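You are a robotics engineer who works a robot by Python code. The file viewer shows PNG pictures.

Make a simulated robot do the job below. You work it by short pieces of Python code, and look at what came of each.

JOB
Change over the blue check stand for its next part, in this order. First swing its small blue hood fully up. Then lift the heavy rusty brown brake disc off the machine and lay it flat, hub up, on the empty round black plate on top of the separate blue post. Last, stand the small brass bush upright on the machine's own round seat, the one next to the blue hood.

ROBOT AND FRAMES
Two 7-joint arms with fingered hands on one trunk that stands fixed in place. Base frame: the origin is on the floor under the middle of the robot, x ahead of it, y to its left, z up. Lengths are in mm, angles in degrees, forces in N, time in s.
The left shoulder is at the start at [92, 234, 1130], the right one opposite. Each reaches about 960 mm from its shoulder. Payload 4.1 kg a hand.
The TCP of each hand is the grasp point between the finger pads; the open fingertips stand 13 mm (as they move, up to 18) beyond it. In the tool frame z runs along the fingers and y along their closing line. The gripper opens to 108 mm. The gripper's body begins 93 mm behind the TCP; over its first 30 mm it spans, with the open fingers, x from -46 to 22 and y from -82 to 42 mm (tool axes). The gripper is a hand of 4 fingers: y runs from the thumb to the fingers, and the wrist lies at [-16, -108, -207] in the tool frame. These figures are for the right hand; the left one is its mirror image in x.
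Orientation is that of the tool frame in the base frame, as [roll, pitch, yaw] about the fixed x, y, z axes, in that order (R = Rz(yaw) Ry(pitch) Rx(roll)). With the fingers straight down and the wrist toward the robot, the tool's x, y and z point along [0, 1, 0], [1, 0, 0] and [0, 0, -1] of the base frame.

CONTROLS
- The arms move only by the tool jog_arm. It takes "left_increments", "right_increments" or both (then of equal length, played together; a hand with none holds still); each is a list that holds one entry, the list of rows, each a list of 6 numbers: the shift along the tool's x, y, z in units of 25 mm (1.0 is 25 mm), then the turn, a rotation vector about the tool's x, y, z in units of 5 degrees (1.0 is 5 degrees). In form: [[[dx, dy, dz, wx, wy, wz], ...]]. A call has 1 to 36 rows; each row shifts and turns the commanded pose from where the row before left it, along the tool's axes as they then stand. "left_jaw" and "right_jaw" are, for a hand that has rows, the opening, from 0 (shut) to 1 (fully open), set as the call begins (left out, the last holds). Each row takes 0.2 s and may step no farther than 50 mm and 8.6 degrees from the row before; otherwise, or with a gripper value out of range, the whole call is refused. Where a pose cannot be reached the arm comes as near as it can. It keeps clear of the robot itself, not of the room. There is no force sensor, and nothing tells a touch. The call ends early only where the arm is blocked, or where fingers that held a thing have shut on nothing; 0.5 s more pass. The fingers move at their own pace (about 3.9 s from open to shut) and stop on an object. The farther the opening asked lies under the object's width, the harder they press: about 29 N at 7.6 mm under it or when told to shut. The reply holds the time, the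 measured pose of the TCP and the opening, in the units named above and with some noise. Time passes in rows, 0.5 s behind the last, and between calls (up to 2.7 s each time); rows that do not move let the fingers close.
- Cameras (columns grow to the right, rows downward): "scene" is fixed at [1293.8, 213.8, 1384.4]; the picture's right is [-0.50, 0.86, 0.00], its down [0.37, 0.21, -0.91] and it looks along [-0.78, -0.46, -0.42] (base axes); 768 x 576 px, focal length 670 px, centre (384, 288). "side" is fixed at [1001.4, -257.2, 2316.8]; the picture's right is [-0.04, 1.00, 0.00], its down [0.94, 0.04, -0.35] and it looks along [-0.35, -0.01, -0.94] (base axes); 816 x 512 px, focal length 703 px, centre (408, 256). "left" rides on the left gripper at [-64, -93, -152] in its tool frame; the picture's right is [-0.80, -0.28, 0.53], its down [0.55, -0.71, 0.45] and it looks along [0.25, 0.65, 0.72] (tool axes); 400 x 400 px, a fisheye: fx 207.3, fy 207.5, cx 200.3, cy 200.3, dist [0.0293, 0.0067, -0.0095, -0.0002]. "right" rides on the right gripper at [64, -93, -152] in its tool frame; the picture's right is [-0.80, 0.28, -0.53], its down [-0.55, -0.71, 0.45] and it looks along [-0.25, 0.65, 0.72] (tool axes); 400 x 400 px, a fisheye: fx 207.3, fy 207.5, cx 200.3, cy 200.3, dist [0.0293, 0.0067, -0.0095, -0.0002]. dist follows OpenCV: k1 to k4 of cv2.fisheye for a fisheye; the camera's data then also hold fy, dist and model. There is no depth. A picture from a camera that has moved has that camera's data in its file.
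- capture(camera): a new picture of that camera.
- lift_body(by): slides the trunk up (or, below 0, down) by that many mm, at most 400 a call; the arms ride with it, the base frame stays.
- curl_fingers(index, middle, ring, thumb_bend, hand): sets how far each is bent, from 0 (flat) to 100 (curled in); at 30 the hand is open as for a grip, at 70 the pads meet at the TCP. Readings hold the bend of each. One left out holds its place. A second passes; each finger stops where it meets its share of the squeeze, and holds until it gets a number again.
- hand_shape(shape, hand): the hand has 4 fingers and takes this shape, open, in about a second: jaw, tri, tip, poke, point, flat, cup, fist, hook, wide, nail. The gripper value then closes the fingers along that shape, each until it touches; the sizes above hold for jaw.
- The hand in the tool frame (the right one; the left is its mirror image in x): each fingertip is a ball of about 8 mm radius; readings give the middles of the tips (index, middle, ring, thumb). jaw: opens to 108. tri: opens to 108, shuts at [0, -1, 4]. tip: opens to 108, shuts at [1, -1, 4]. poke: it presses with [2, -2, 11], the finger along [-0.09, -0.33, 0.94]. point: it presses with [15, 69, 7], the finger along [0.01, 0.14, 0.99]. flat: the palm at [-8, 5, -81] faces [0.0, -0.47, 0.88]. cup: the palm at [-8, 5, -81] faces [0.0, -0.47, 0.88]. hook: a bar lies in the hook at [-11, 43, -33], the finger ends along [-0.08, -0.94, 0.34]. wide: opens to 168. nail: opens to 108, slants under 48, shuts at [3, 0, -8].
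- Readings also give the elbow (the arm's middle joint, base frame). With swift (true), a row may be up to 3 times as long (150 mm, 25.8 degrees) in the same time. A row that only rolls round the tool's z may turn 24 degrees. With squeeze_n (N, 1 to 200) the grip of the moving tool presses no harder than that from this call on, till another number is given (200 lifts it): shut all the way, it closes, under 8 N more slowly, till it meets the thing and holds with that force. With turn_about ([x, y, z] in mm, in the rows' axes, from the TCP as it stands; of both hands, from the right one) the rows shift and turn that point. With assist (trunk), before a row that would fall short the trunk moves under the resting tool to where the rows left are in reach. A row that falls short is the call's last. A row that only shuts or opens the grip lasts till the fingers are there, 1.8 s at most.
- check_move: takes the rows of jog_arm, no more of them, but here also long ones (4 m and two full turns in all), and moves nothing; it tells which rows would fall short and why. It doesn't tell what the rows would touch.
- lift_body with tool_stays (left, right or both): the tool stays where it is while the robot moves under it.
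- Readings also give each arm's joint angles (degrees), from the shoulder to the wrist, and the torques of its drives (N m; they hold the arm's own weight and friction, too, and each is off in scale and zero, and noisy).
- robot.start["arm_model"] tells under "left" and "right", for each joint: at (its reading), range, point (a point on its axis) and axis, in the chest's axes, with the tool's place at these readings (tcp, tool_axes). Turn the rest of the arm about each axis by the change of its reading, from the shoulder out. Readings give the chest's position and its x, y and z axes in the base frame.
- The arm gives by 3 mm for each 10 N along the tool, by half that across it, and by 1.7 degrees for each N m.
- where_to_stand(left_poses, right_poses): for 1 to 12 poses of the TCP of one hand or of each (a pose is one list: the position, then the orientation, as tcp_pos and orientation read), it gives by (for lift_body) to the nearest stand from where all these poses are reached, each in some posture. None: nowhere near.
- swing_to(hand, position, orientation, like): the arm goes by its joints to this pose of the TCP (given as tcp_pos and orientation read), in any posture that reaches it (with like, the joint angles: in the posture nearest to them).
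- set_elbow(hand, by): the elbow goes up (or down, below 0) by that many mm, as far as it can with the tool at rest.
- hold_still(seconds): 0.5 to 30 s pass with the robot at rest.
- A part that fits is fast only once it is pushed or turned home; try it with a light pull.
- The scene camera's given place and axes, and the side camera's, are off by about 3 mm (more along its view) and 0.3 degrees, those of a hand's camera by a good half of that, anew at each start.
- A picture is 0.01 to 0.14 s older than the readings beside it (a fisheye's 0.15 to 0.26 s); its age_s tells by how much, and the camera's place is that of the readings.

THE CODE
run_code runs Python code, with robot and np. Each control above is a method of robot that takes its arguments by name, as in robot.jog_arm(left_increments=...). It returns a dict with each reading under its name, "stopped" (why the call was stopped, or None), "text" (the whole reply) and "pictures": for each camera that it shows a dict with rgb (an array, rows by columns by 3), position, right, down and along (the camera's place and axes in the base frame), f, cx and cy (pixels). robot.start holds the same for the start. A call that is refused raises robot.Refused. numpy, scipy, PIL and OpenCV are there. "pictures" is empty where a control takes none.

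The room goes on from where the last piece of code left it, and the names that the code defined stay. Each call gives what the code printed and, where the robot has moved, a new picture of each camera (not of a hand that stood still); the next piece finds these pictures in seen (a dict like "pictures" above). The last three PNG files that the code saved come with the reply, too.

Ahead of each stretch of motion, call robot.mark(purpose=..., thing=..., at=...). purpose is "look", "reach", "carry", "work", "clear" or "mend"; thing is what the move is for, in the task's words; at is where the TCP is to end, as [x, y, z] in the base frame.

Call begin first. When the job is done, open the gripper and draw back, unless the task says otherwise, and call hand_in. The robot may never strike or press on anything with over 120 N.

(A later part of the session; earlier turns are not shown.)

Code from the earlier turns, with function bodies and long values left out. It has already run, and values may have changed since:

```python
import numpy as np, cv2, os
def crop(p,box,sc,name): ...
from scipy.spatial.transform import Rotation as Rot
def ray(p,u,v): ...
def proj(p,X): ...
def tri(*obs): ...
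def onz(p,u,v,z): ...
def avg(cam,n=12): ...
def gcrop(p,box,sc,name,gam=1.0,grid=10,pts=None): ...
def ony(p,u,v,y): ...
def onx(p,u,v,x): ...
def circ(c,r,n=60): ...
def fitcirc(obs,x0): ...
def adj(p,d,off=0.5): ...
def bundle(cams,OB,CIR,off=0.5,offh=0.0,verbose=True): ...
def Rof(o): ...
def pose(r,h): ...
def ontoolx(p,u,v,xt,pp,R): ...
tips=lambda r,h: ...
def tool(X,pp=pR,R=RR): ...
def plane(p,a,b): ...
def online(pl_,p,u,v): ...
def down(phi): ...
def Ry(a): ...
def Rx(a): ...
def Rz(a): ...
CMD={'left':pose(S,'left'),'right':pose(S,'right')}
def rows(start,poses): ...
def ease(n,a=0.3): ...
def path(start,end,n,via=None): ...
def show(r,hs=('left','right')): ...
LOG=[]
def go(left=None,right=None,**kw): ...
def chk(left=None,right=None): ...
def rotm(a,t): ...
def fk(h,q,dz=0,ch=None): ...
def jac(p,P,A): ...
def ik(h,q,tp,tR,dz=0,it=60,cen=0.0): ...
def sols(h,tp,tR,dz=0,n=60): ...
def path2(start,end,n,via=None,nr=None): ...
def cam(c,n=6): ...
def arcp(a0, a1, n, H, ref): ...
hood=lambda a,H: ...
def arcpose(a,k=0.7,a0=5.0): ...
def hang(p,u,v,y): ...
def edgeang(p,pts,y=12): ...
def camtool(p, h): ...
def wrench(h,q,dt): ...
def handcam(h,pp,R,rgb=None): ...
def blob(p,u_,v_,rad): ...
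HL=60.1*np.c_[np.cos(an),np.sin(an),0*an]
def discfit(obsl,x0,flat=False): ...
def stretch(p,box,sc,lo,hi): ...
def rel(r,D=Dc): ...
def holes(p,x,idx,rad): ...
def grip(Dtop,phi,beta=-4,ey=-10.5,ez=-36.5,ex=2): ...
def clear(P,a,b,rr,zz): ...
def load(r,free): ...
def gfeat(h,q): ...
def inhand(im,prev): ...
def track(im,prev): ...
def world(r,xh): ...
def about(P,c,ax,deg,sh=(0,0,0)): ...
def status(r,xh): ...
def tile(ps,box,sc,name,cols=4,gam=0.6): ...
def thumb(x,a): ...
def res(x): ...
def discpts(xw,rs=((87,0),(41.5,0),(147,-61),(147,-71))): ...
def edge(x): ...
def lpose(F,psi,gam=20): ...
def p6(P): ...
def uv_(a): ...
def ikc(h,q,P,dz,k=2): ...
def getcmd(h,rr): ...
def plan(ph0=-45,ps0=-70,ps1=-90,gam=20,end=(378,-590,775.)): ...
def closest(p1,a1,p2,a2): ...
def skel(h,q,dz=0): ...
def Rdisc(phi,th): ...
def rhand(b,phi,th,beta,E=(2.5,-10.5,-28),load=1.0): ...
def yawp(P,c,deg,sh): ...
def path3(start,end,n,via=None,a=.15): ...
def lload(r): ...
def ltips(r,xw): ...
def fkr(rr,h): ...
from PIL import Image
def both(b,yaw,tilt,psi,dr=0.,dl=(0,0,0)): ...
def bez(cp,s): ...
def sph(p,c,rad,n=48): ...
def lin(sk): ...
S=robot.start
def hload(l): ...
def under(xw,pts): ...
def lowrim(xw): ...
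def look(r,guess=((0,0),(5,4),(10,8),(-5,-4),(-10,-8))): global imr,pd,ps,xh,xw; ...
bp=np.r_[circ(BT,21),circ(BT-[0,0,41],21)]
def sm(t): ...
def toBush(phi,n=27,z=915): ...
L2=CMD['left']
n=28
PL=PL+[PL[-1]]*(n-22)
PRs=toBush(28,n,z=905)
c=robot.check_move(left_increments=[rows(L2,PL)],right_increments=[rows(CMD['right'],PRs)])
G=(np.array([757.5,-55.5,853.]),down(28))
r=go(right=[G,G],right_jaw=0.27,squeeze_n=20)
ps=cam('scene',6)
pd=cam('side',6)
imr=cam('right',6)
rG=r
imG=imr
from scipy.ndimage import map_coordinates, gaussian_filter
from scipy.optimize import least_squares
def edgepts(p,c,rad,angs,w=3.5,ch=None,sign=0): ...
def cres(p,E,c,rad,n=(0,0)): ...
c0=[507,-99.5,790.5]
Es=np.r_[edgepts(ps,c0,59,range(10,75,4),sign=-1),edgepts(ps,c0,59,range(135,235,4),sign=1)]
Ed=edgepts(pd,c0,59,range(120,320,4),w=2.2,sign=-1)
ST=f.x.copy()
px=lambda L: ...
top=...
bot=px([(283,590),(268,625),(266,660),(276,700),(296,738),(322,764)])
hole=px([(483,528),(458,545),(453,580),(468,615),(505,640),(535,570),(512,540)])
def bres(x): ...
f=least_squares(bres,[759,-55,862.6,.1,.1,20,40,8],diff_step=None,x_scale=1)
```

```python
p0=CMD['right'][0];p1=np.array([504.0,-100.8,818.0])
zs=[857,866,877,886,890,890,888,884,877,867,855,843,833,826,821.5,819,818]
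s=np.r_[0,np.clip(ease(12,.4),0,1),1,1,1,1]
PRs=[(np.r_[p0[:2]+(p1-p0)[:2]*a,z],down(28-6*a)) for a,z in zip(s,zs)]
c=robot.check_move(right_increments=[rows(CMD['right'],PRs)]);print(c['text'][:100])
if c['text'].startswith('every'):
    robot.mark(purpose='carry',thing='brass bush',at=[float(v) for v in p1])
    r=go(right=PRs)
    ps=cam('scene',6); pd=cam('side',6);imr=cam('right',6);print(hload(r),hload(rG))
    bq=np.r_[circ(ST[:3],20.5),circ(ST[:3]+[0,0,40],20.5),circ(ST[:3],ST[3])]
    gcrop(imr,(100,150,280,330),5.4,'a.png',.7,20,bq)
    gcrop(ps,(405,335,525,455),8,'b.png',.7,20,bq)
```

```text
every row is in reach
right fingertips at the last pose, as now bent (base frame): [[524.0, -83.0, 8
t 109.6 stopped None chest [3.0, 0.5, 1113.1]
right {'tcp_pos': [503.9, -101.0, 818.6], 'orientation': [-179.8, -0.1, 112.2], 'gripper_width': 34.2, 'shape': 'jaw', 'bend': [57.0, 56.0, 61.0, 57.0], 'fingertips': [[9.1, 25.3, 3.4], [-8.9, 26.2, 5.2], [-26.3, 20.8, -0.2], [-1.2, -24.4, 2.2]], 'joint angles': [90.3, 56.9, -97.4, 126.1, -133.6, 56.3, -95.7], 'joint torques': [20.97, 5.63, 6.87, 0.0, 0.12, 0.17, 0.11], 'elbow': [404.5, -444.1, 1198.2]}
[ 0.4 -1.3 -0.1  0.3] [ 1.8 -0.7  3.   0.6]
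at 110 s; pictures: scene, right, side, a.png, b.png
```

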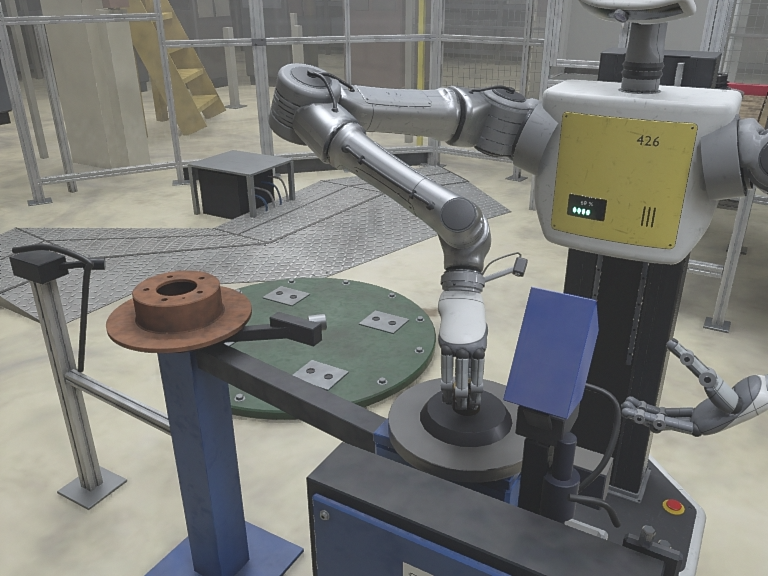

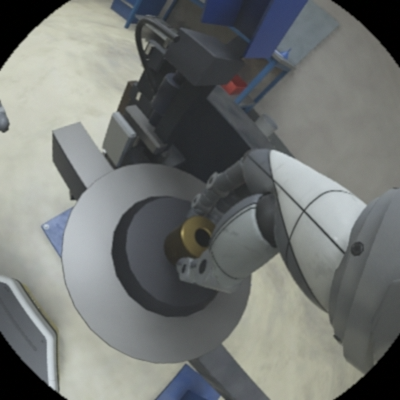

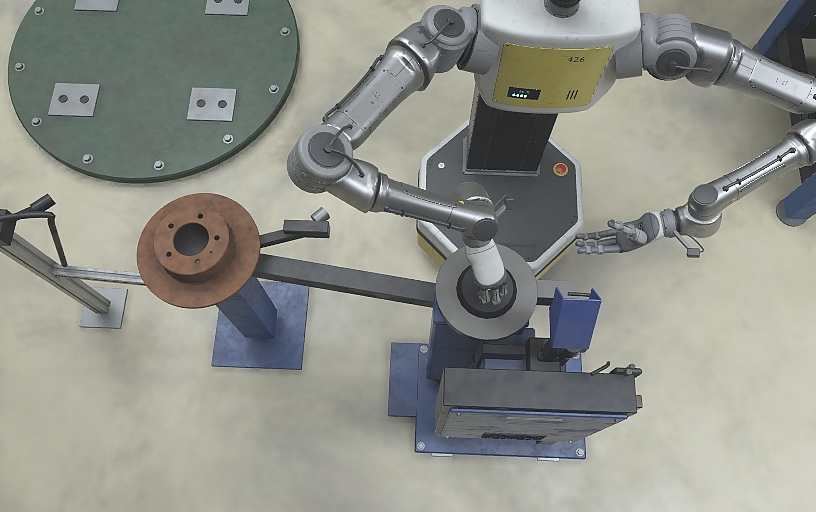

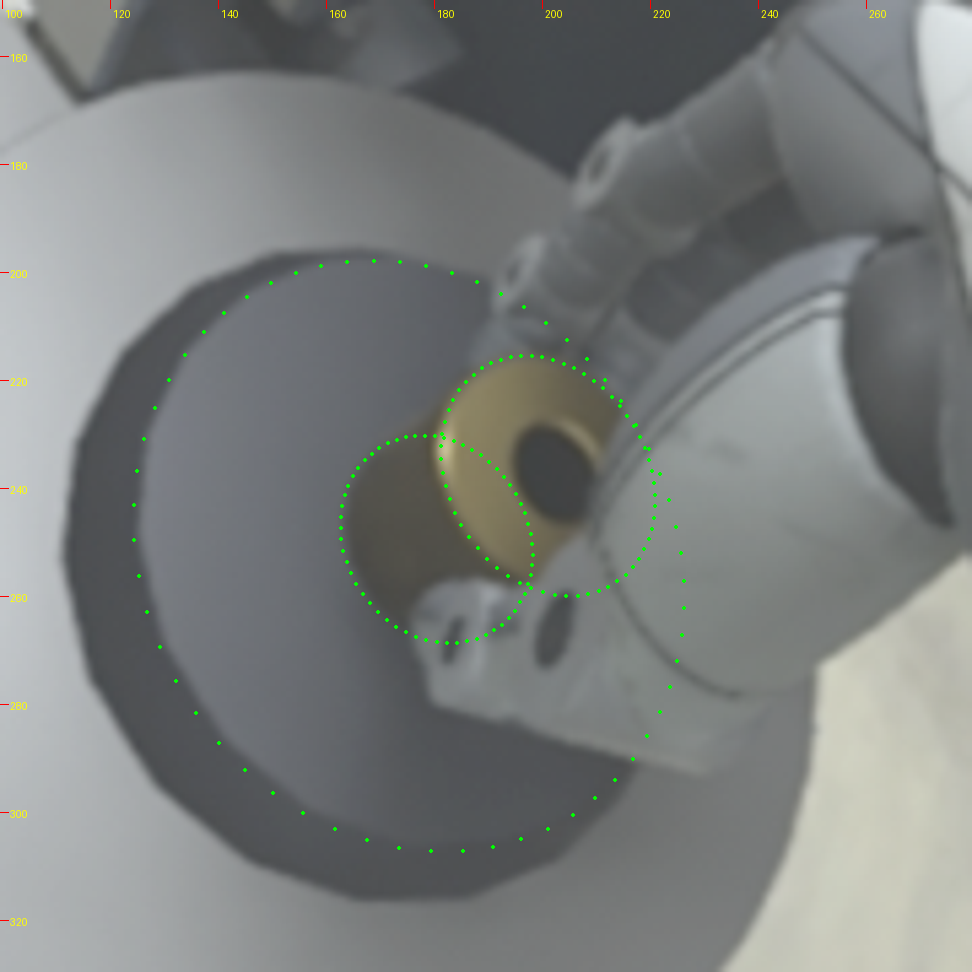

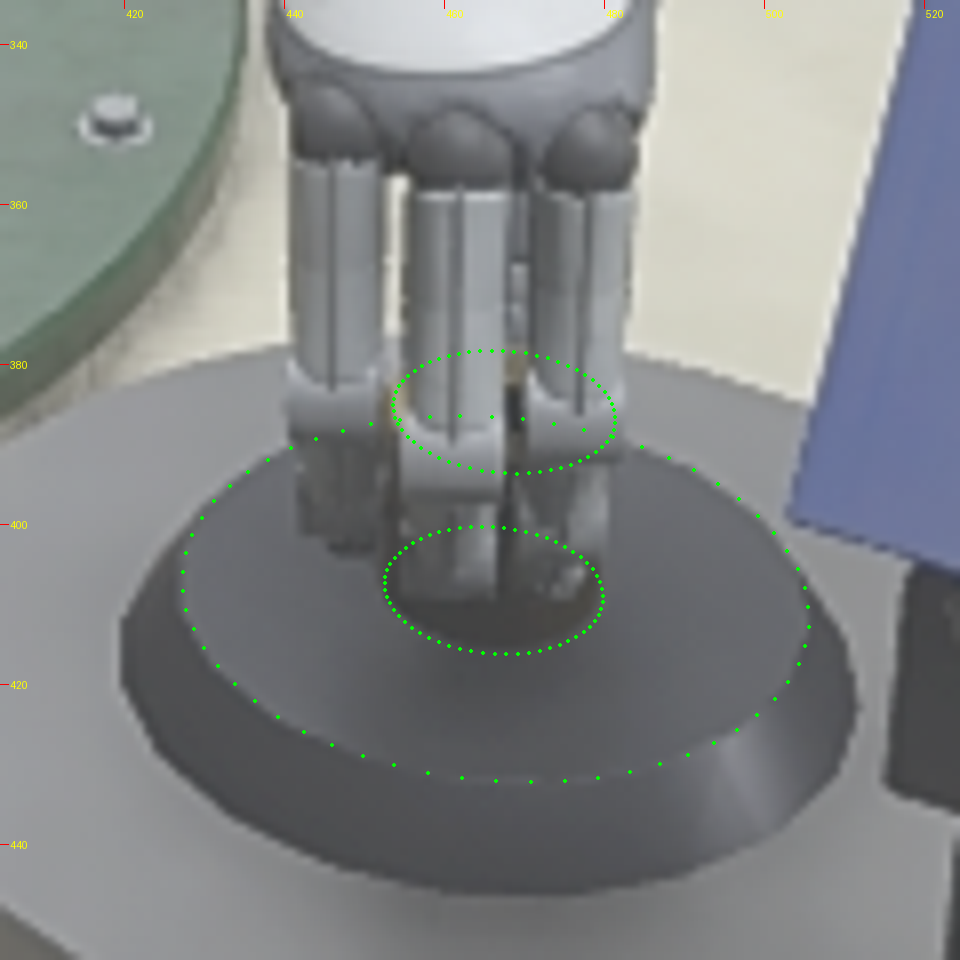

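```python
P0=CMD['right'];eR=(np.array([470,-200,965.]),down(15))
PRs=path(P0,eR,9,via=[P0[0]+[0,0,80],P0[0]+[0,-5,130]])
c=robot.check_move(right_increments=[rows(P0,PRs)]);print(c['text'][:100])
if c['text'].startswith('every'):
    robot.mark(purpose='clear',thing='brass bush',at=[float(v) for v in eR[0]])
    r=go(right=[P0],right_jaw=0.58)
    if r['right_gripper_width']>52:
        r=go(right=PRs,right_jaw=1.0)
    ps=cam('scene',8); pd=cam('side',8);imr=cam('right',6)
    gcrop(ps,(375,270,625,490),4,'a.png',.7,20,bq)
    import cv2
    for nm,p,f_ in(('scene',ps,'b.png'),('side',pd,'c.png')):
        a=cv2.GaussianBlur(S['pictures'][nm]['rgb'].astype(np.float32),(3,3),0);b=cv2.GaussianBlur(p['rgb'].astype(np.float32),(3,3),0)
        b*=np.median(a/(b+1e-3));d=np.clip(128+2*(b-a),0,255).astype(np.uint8);Image.fromarray(d).resize((int(d.shape[1]*1.4),int(d.shape[0]*1.4))).save(f_)
```

```text
every row is in reach
right fingertips at the last pose, as now bent (base frame): [[492.0, -185.0, 
t 111.1 stopped None chest [3.0, 0.3, 1113.0]
right {'tcp_pos': [502.8, -102.4, 817.0], 'orientation': [-179.7, 0.0, 112.2], 'gripper_width': 61.8, 'shape': 'jaw', 'bend': [47.0, 47.0, 47.0, 48.0], 'fingertips': [[9.2, 39.8, 4.4], [-9.2, 39.1, 4.2], [-27.1, 40.2, 0.4], [-4.3, -39.3, 2.4]], 'joint angles': [90.2, 56.8, -97.4, 126.1, -133.6, 56.4, -95.7], 'joint torques': [21.91, 4.76, 7.42, 0.38, -0.09, 0.06, 0.18], 'elbow': [409.0, -442.3, 1196.4]}
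t 113.4 stopped None chest [2.5, 0.1, 1115.8]
right {'tcp_pos': [471.7, -198.0, 966.2], 'orientation': [179.9, -0.1, 105.1], 'gripper_width': 105.5, 'shape': 'jaw', 'bend': [31.0, 30.0, 30.0, 30.0], 'fingertips': [[8.0, 62.2, 3.3], [-9.2, 62.4, 4.1], [-27.8, 62.4, 0.9], [-7.0, -61.4, 2.2]], 'joint angles': [105.8, 83.3, -96.5, 134.4, -108.5, 55.9, -112.6], 'joint torques': [16.39, 0.57, 7.42, -2.75, 0.09, -0.1, 0.1], 'elbow': [267.1, -543.0, 1284.3]}
at 113 s; pictures: scene, right, side, a.png, b.png, c.png
```

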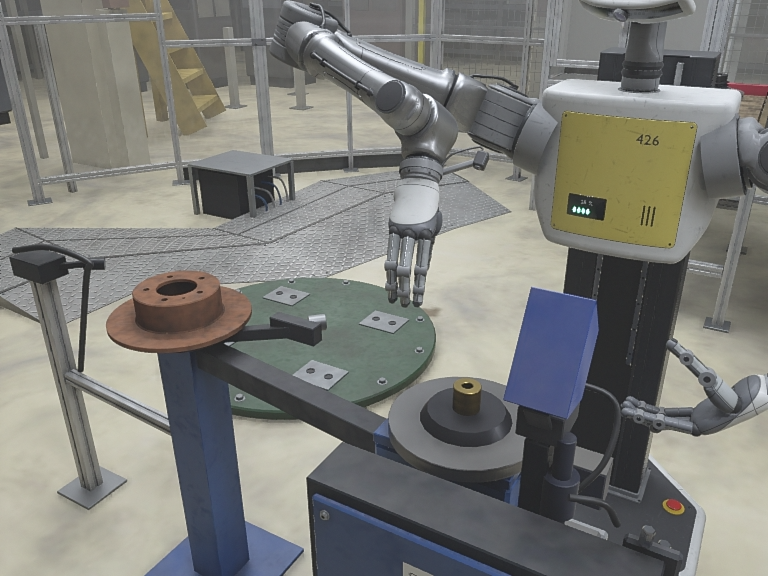

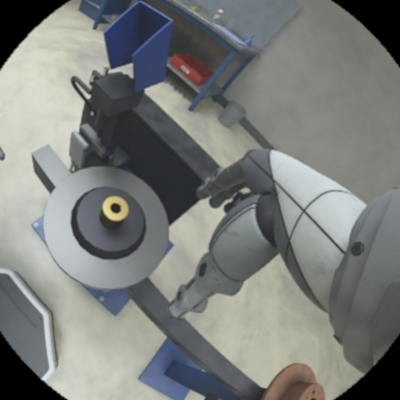

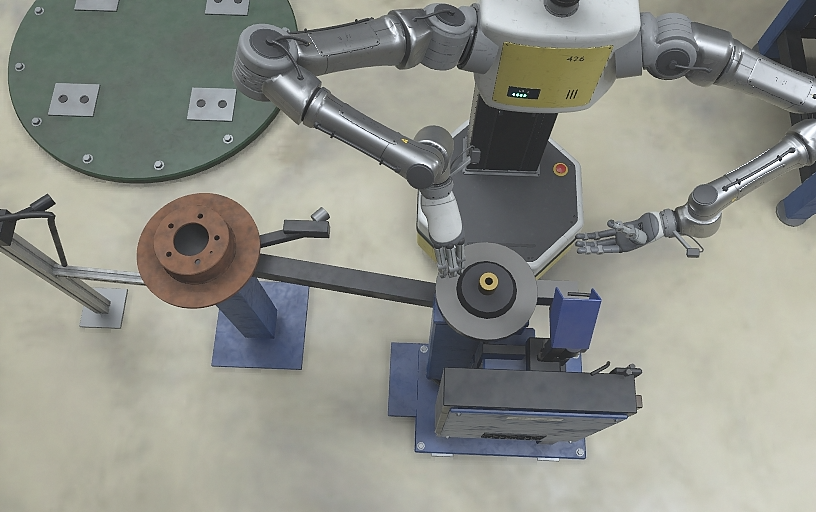

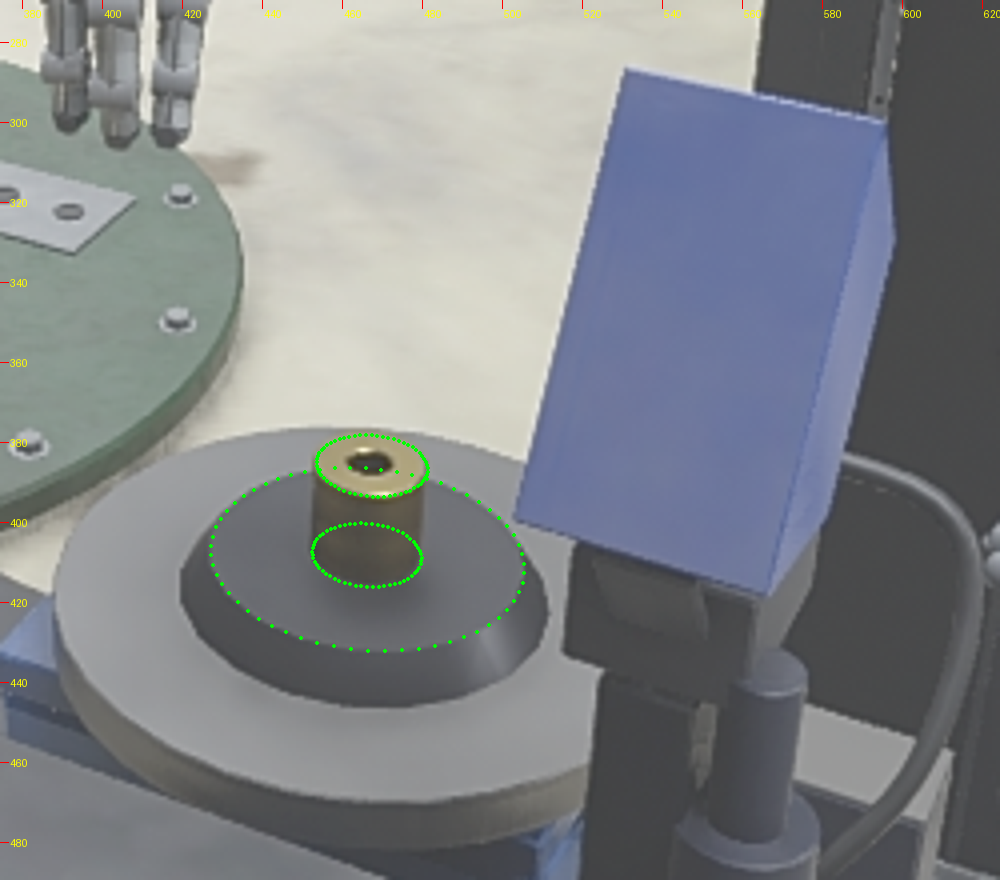

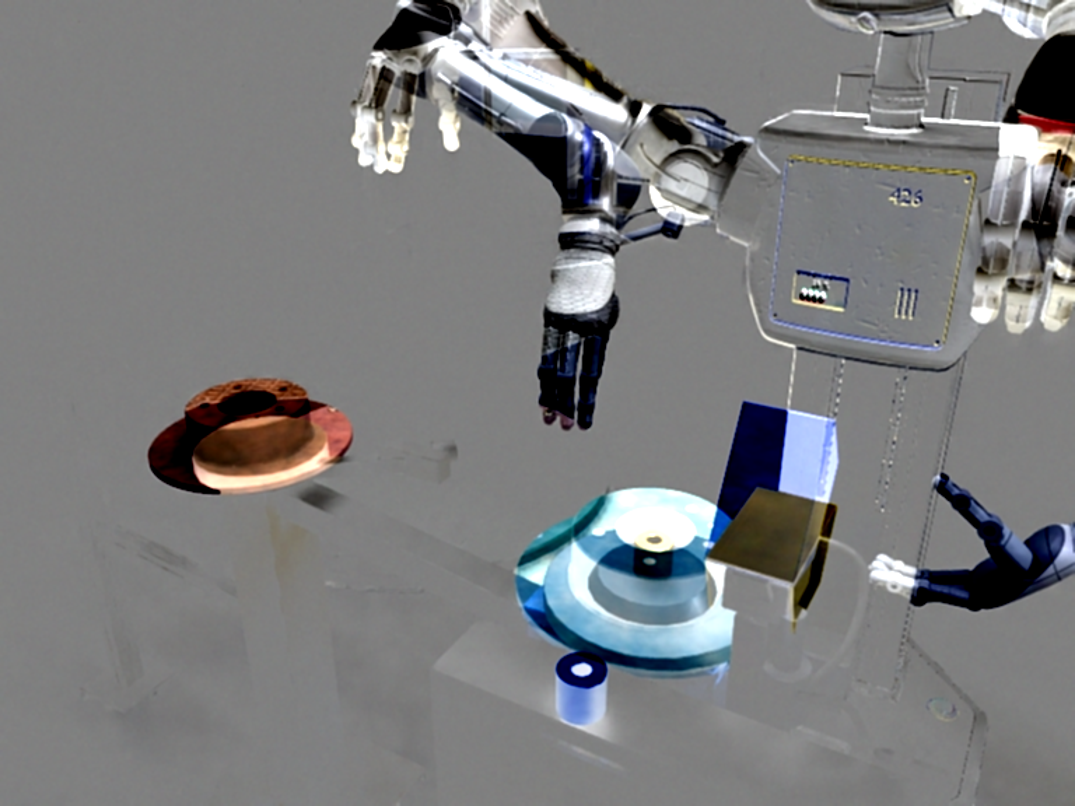

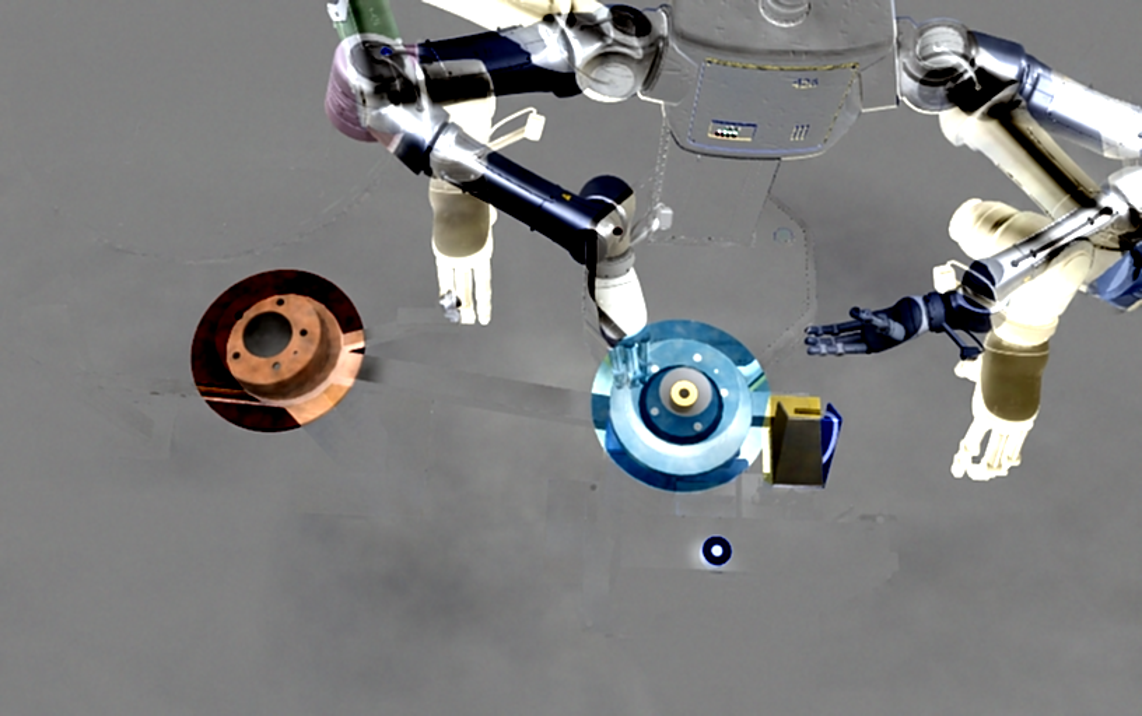

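```python
def topedge(rgb):
    im=rgb.astype(float);b=im[...,2]-im[...,0];out=[]
    for u in range(536,556,2):
        col=gaussian_filter(b[278:305,u],.7);d=np.clip(np.gradient(col),0,None);k=d.argmax();w=d[max(k-2,0):k+3];out.append(278+(np.arange(len(d))[max(k-2,0):k+3]*w).sum()/w.sum())
    return np.round(np.median(out),2)
for i,l in enumerate(LOG):
    if l['pictures'] and 'scene' in l['pictures'] and (6<=i<=13 or i>=len(LOG)-2):print(i,l['time_s'],topedge(l['pictures']['scene']['rgb']),l['left_tcp_pos'],l['left_gripper_width'])
x=np.array([421.7,-787.7,799.6,-66.9,0,0])
def dark(p,u,rx,ry):
    g=p['rgb'].astype(float)[...,0];Y,X=np.mgrid[:g.shape[0],:g.shape[1]];d=np.hypot((X-u[0])/rx,(Y-u[1])/ry)
    bg=np.median(g[(d>1)&(d<1.4)]);w=np.clip(bg*.85-g,0,None)*(d<=1);return np.array([(w*X).sum(),(w*Y).sum()])/w.sum()
Rd=Rot.from_euler('zyx',x[3:],degrees=True).as_matrix()
ob=[(p,i,dark(p,proj(p,x[:3]+Rd@HL[i])[0],*rr)) for p,rr in((ps,(4.5,2.3)),(pd,(3.8,3.8))) for i in range(5)]
print(discfit(ob,x))
```

```text
(array([ 421.2, -788. ,  799. ,  -67.1,   -0.3,    0.4]), np.float64(0.67))
at 113 s; pictures: none, as the robot has not moved
```

```python
Hh=np.array([672,48,943.5])
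print('now',topedge(ps['rgb']))
for k,v in list(globals().items()):
    if isinstance(v,dict) and 'rgb' in v and np.shape(v['rgb'])[:2]==(576,768):print(k,topedge(v['rgb']))
for a in(60,63,66):print(a,proj(ps,hood(a,Hh)).round(1).tolist(),proj(pd,hood(a,Hh)).round(1).tolist())
gcrop(ps,(485,270,625,430),6,'a.png',.7,10,hood(63,Hh))
gcrop(pd,(535,275,620,365),10,'b.png',.7,10,hood(63,Hh))
```

```text
now 288.93
sc 278.92
ps 288.93
s1 279.59
s2 279.73
s3 284.4
s4 303.24
s5 294.57
s6 297.41
s7 289.3
s8 294.09
s9 301.96
s10 288.99
s11 288.97
s12 288.99
s13 288.98
s14 288.98
s15 289.0
s16 288.99
s17 288.99
s18 288.97
s19 288.52
s20 288.57
s21 288.99
s22 288.88
s23 288.99
s24 288.49
s25 288.45
s26 289.04
s27 289.02
s28 288.55
60 [[531.2, 287.8], [595.1, 301.3], [565.9, 418.3], [503.2, 400.2], [597.7, 327.2], [580.6, 396.7], [538.2, 313.4], [522.5, 380.9]] [[561.9, 297.8], [600.9, 299.4], [587.5, 347.7], [551.1, 346.5], [592.8, 287.1], [585.0, 317.8], [555.8, 285.6], [549.0, 314.9]]
63 [[529.7, 287.2], [594.1, 300.8], [565.8, 418.4], [503.3, 400.3], [597.6, 324.4], [581.1, 394.2], [537.7, 310.6], [522.9, 378.3]] [[562.3, 300.4], [601.5, 302.0], [587.5, 347.7], [551.1, 346.5], [593.6, 288.0], [585.3, 317.2], [556.4, 286.4], [549.3, 314.2]]
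66 [[528.1, 287.0], [593.0, 300.7], [565.8, 418.4], [503.3, 400.4], [597.3, 321.8], [581.5, 391.8], [537.2, 308.0], [523.3, 375.7]] [[562.8, 303.2], [602.1, 304.8], [587.5, 347.7], [551.1, 346.5], [594.3, 289.0], [585.7, 316.6], [557.0, 287.4], [549.6, 313.5]]
at 113 s; pictures: a.png, b.png
```

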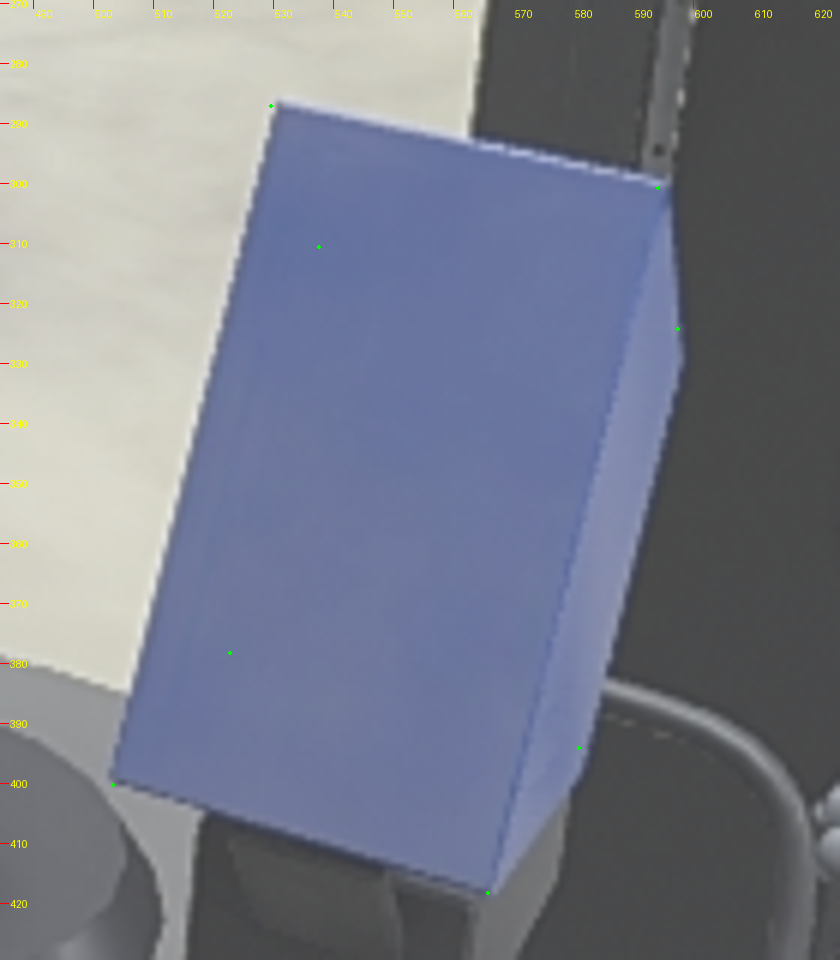

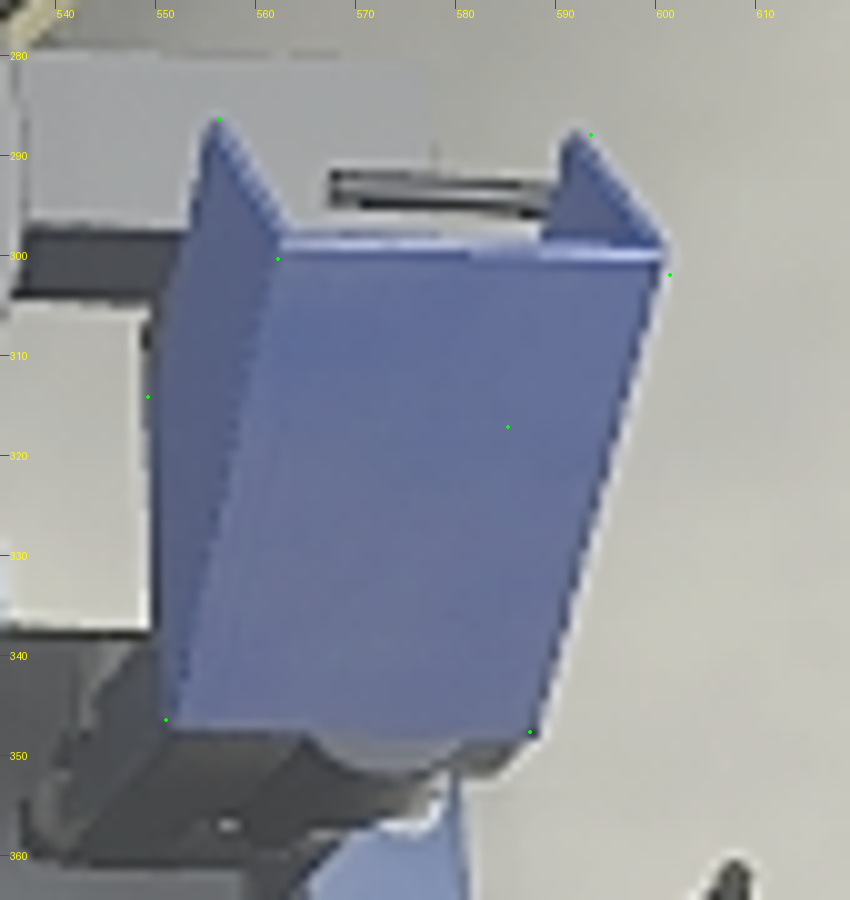

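```python
def lip(rgb):
    col=rgb.astype(float)[292:306,591:599,2].mean(1);k=col.argmax()
    if k in(0,len(col)-1):return None
    return round(292+k+.5*(col[k-1]-col[k+1])/(col[k-1]-2*col[k]+col[k+1]),2)
ims=[]
for k,v in list(globals().items()):
    if isinstance(v,dict) and 'rgb' in v and np.shape(v['rgb'])[:2]==(512,816):
        print(k,lip(v['rgb']),end='; ')
        if k in('d7','d8','d9','d10','d11','pd'):ims.append((k,v['rgb'][270:360,535:625].astype(np.uint8)))
print([k for k,_ in ims])
if len(ims)==6:
    g=np.vstack([np.hstack([a for _,a in ims[:3]]),np.hstack([a for _,a in ims[3:]])]);Image.fromarray(g).resize((g.shape[1]*4,g.shape[0]*4),Image.BICUBIC).save('a.png')
```

```text
sd 292.72; p 299.93; d2 292.71; d3 292.72; d4 292.72; d6 None; d7 299.84; d10 299.93; d11 299.93; d14 299.93; d15 299.93; d16 299.93; d17 299.93; d18 299.93; d19 299.93; d21 299.93; d22 299.93; d23 299.93; d24 299.94; d25 299.94; d26 299.94; pd 299.93; ['d7', 'd10', 'd11', 'pd']
at 113 s; pictures: none, as the robot has not moved
```

Request:
hand_in()

```text
Handed in.
```

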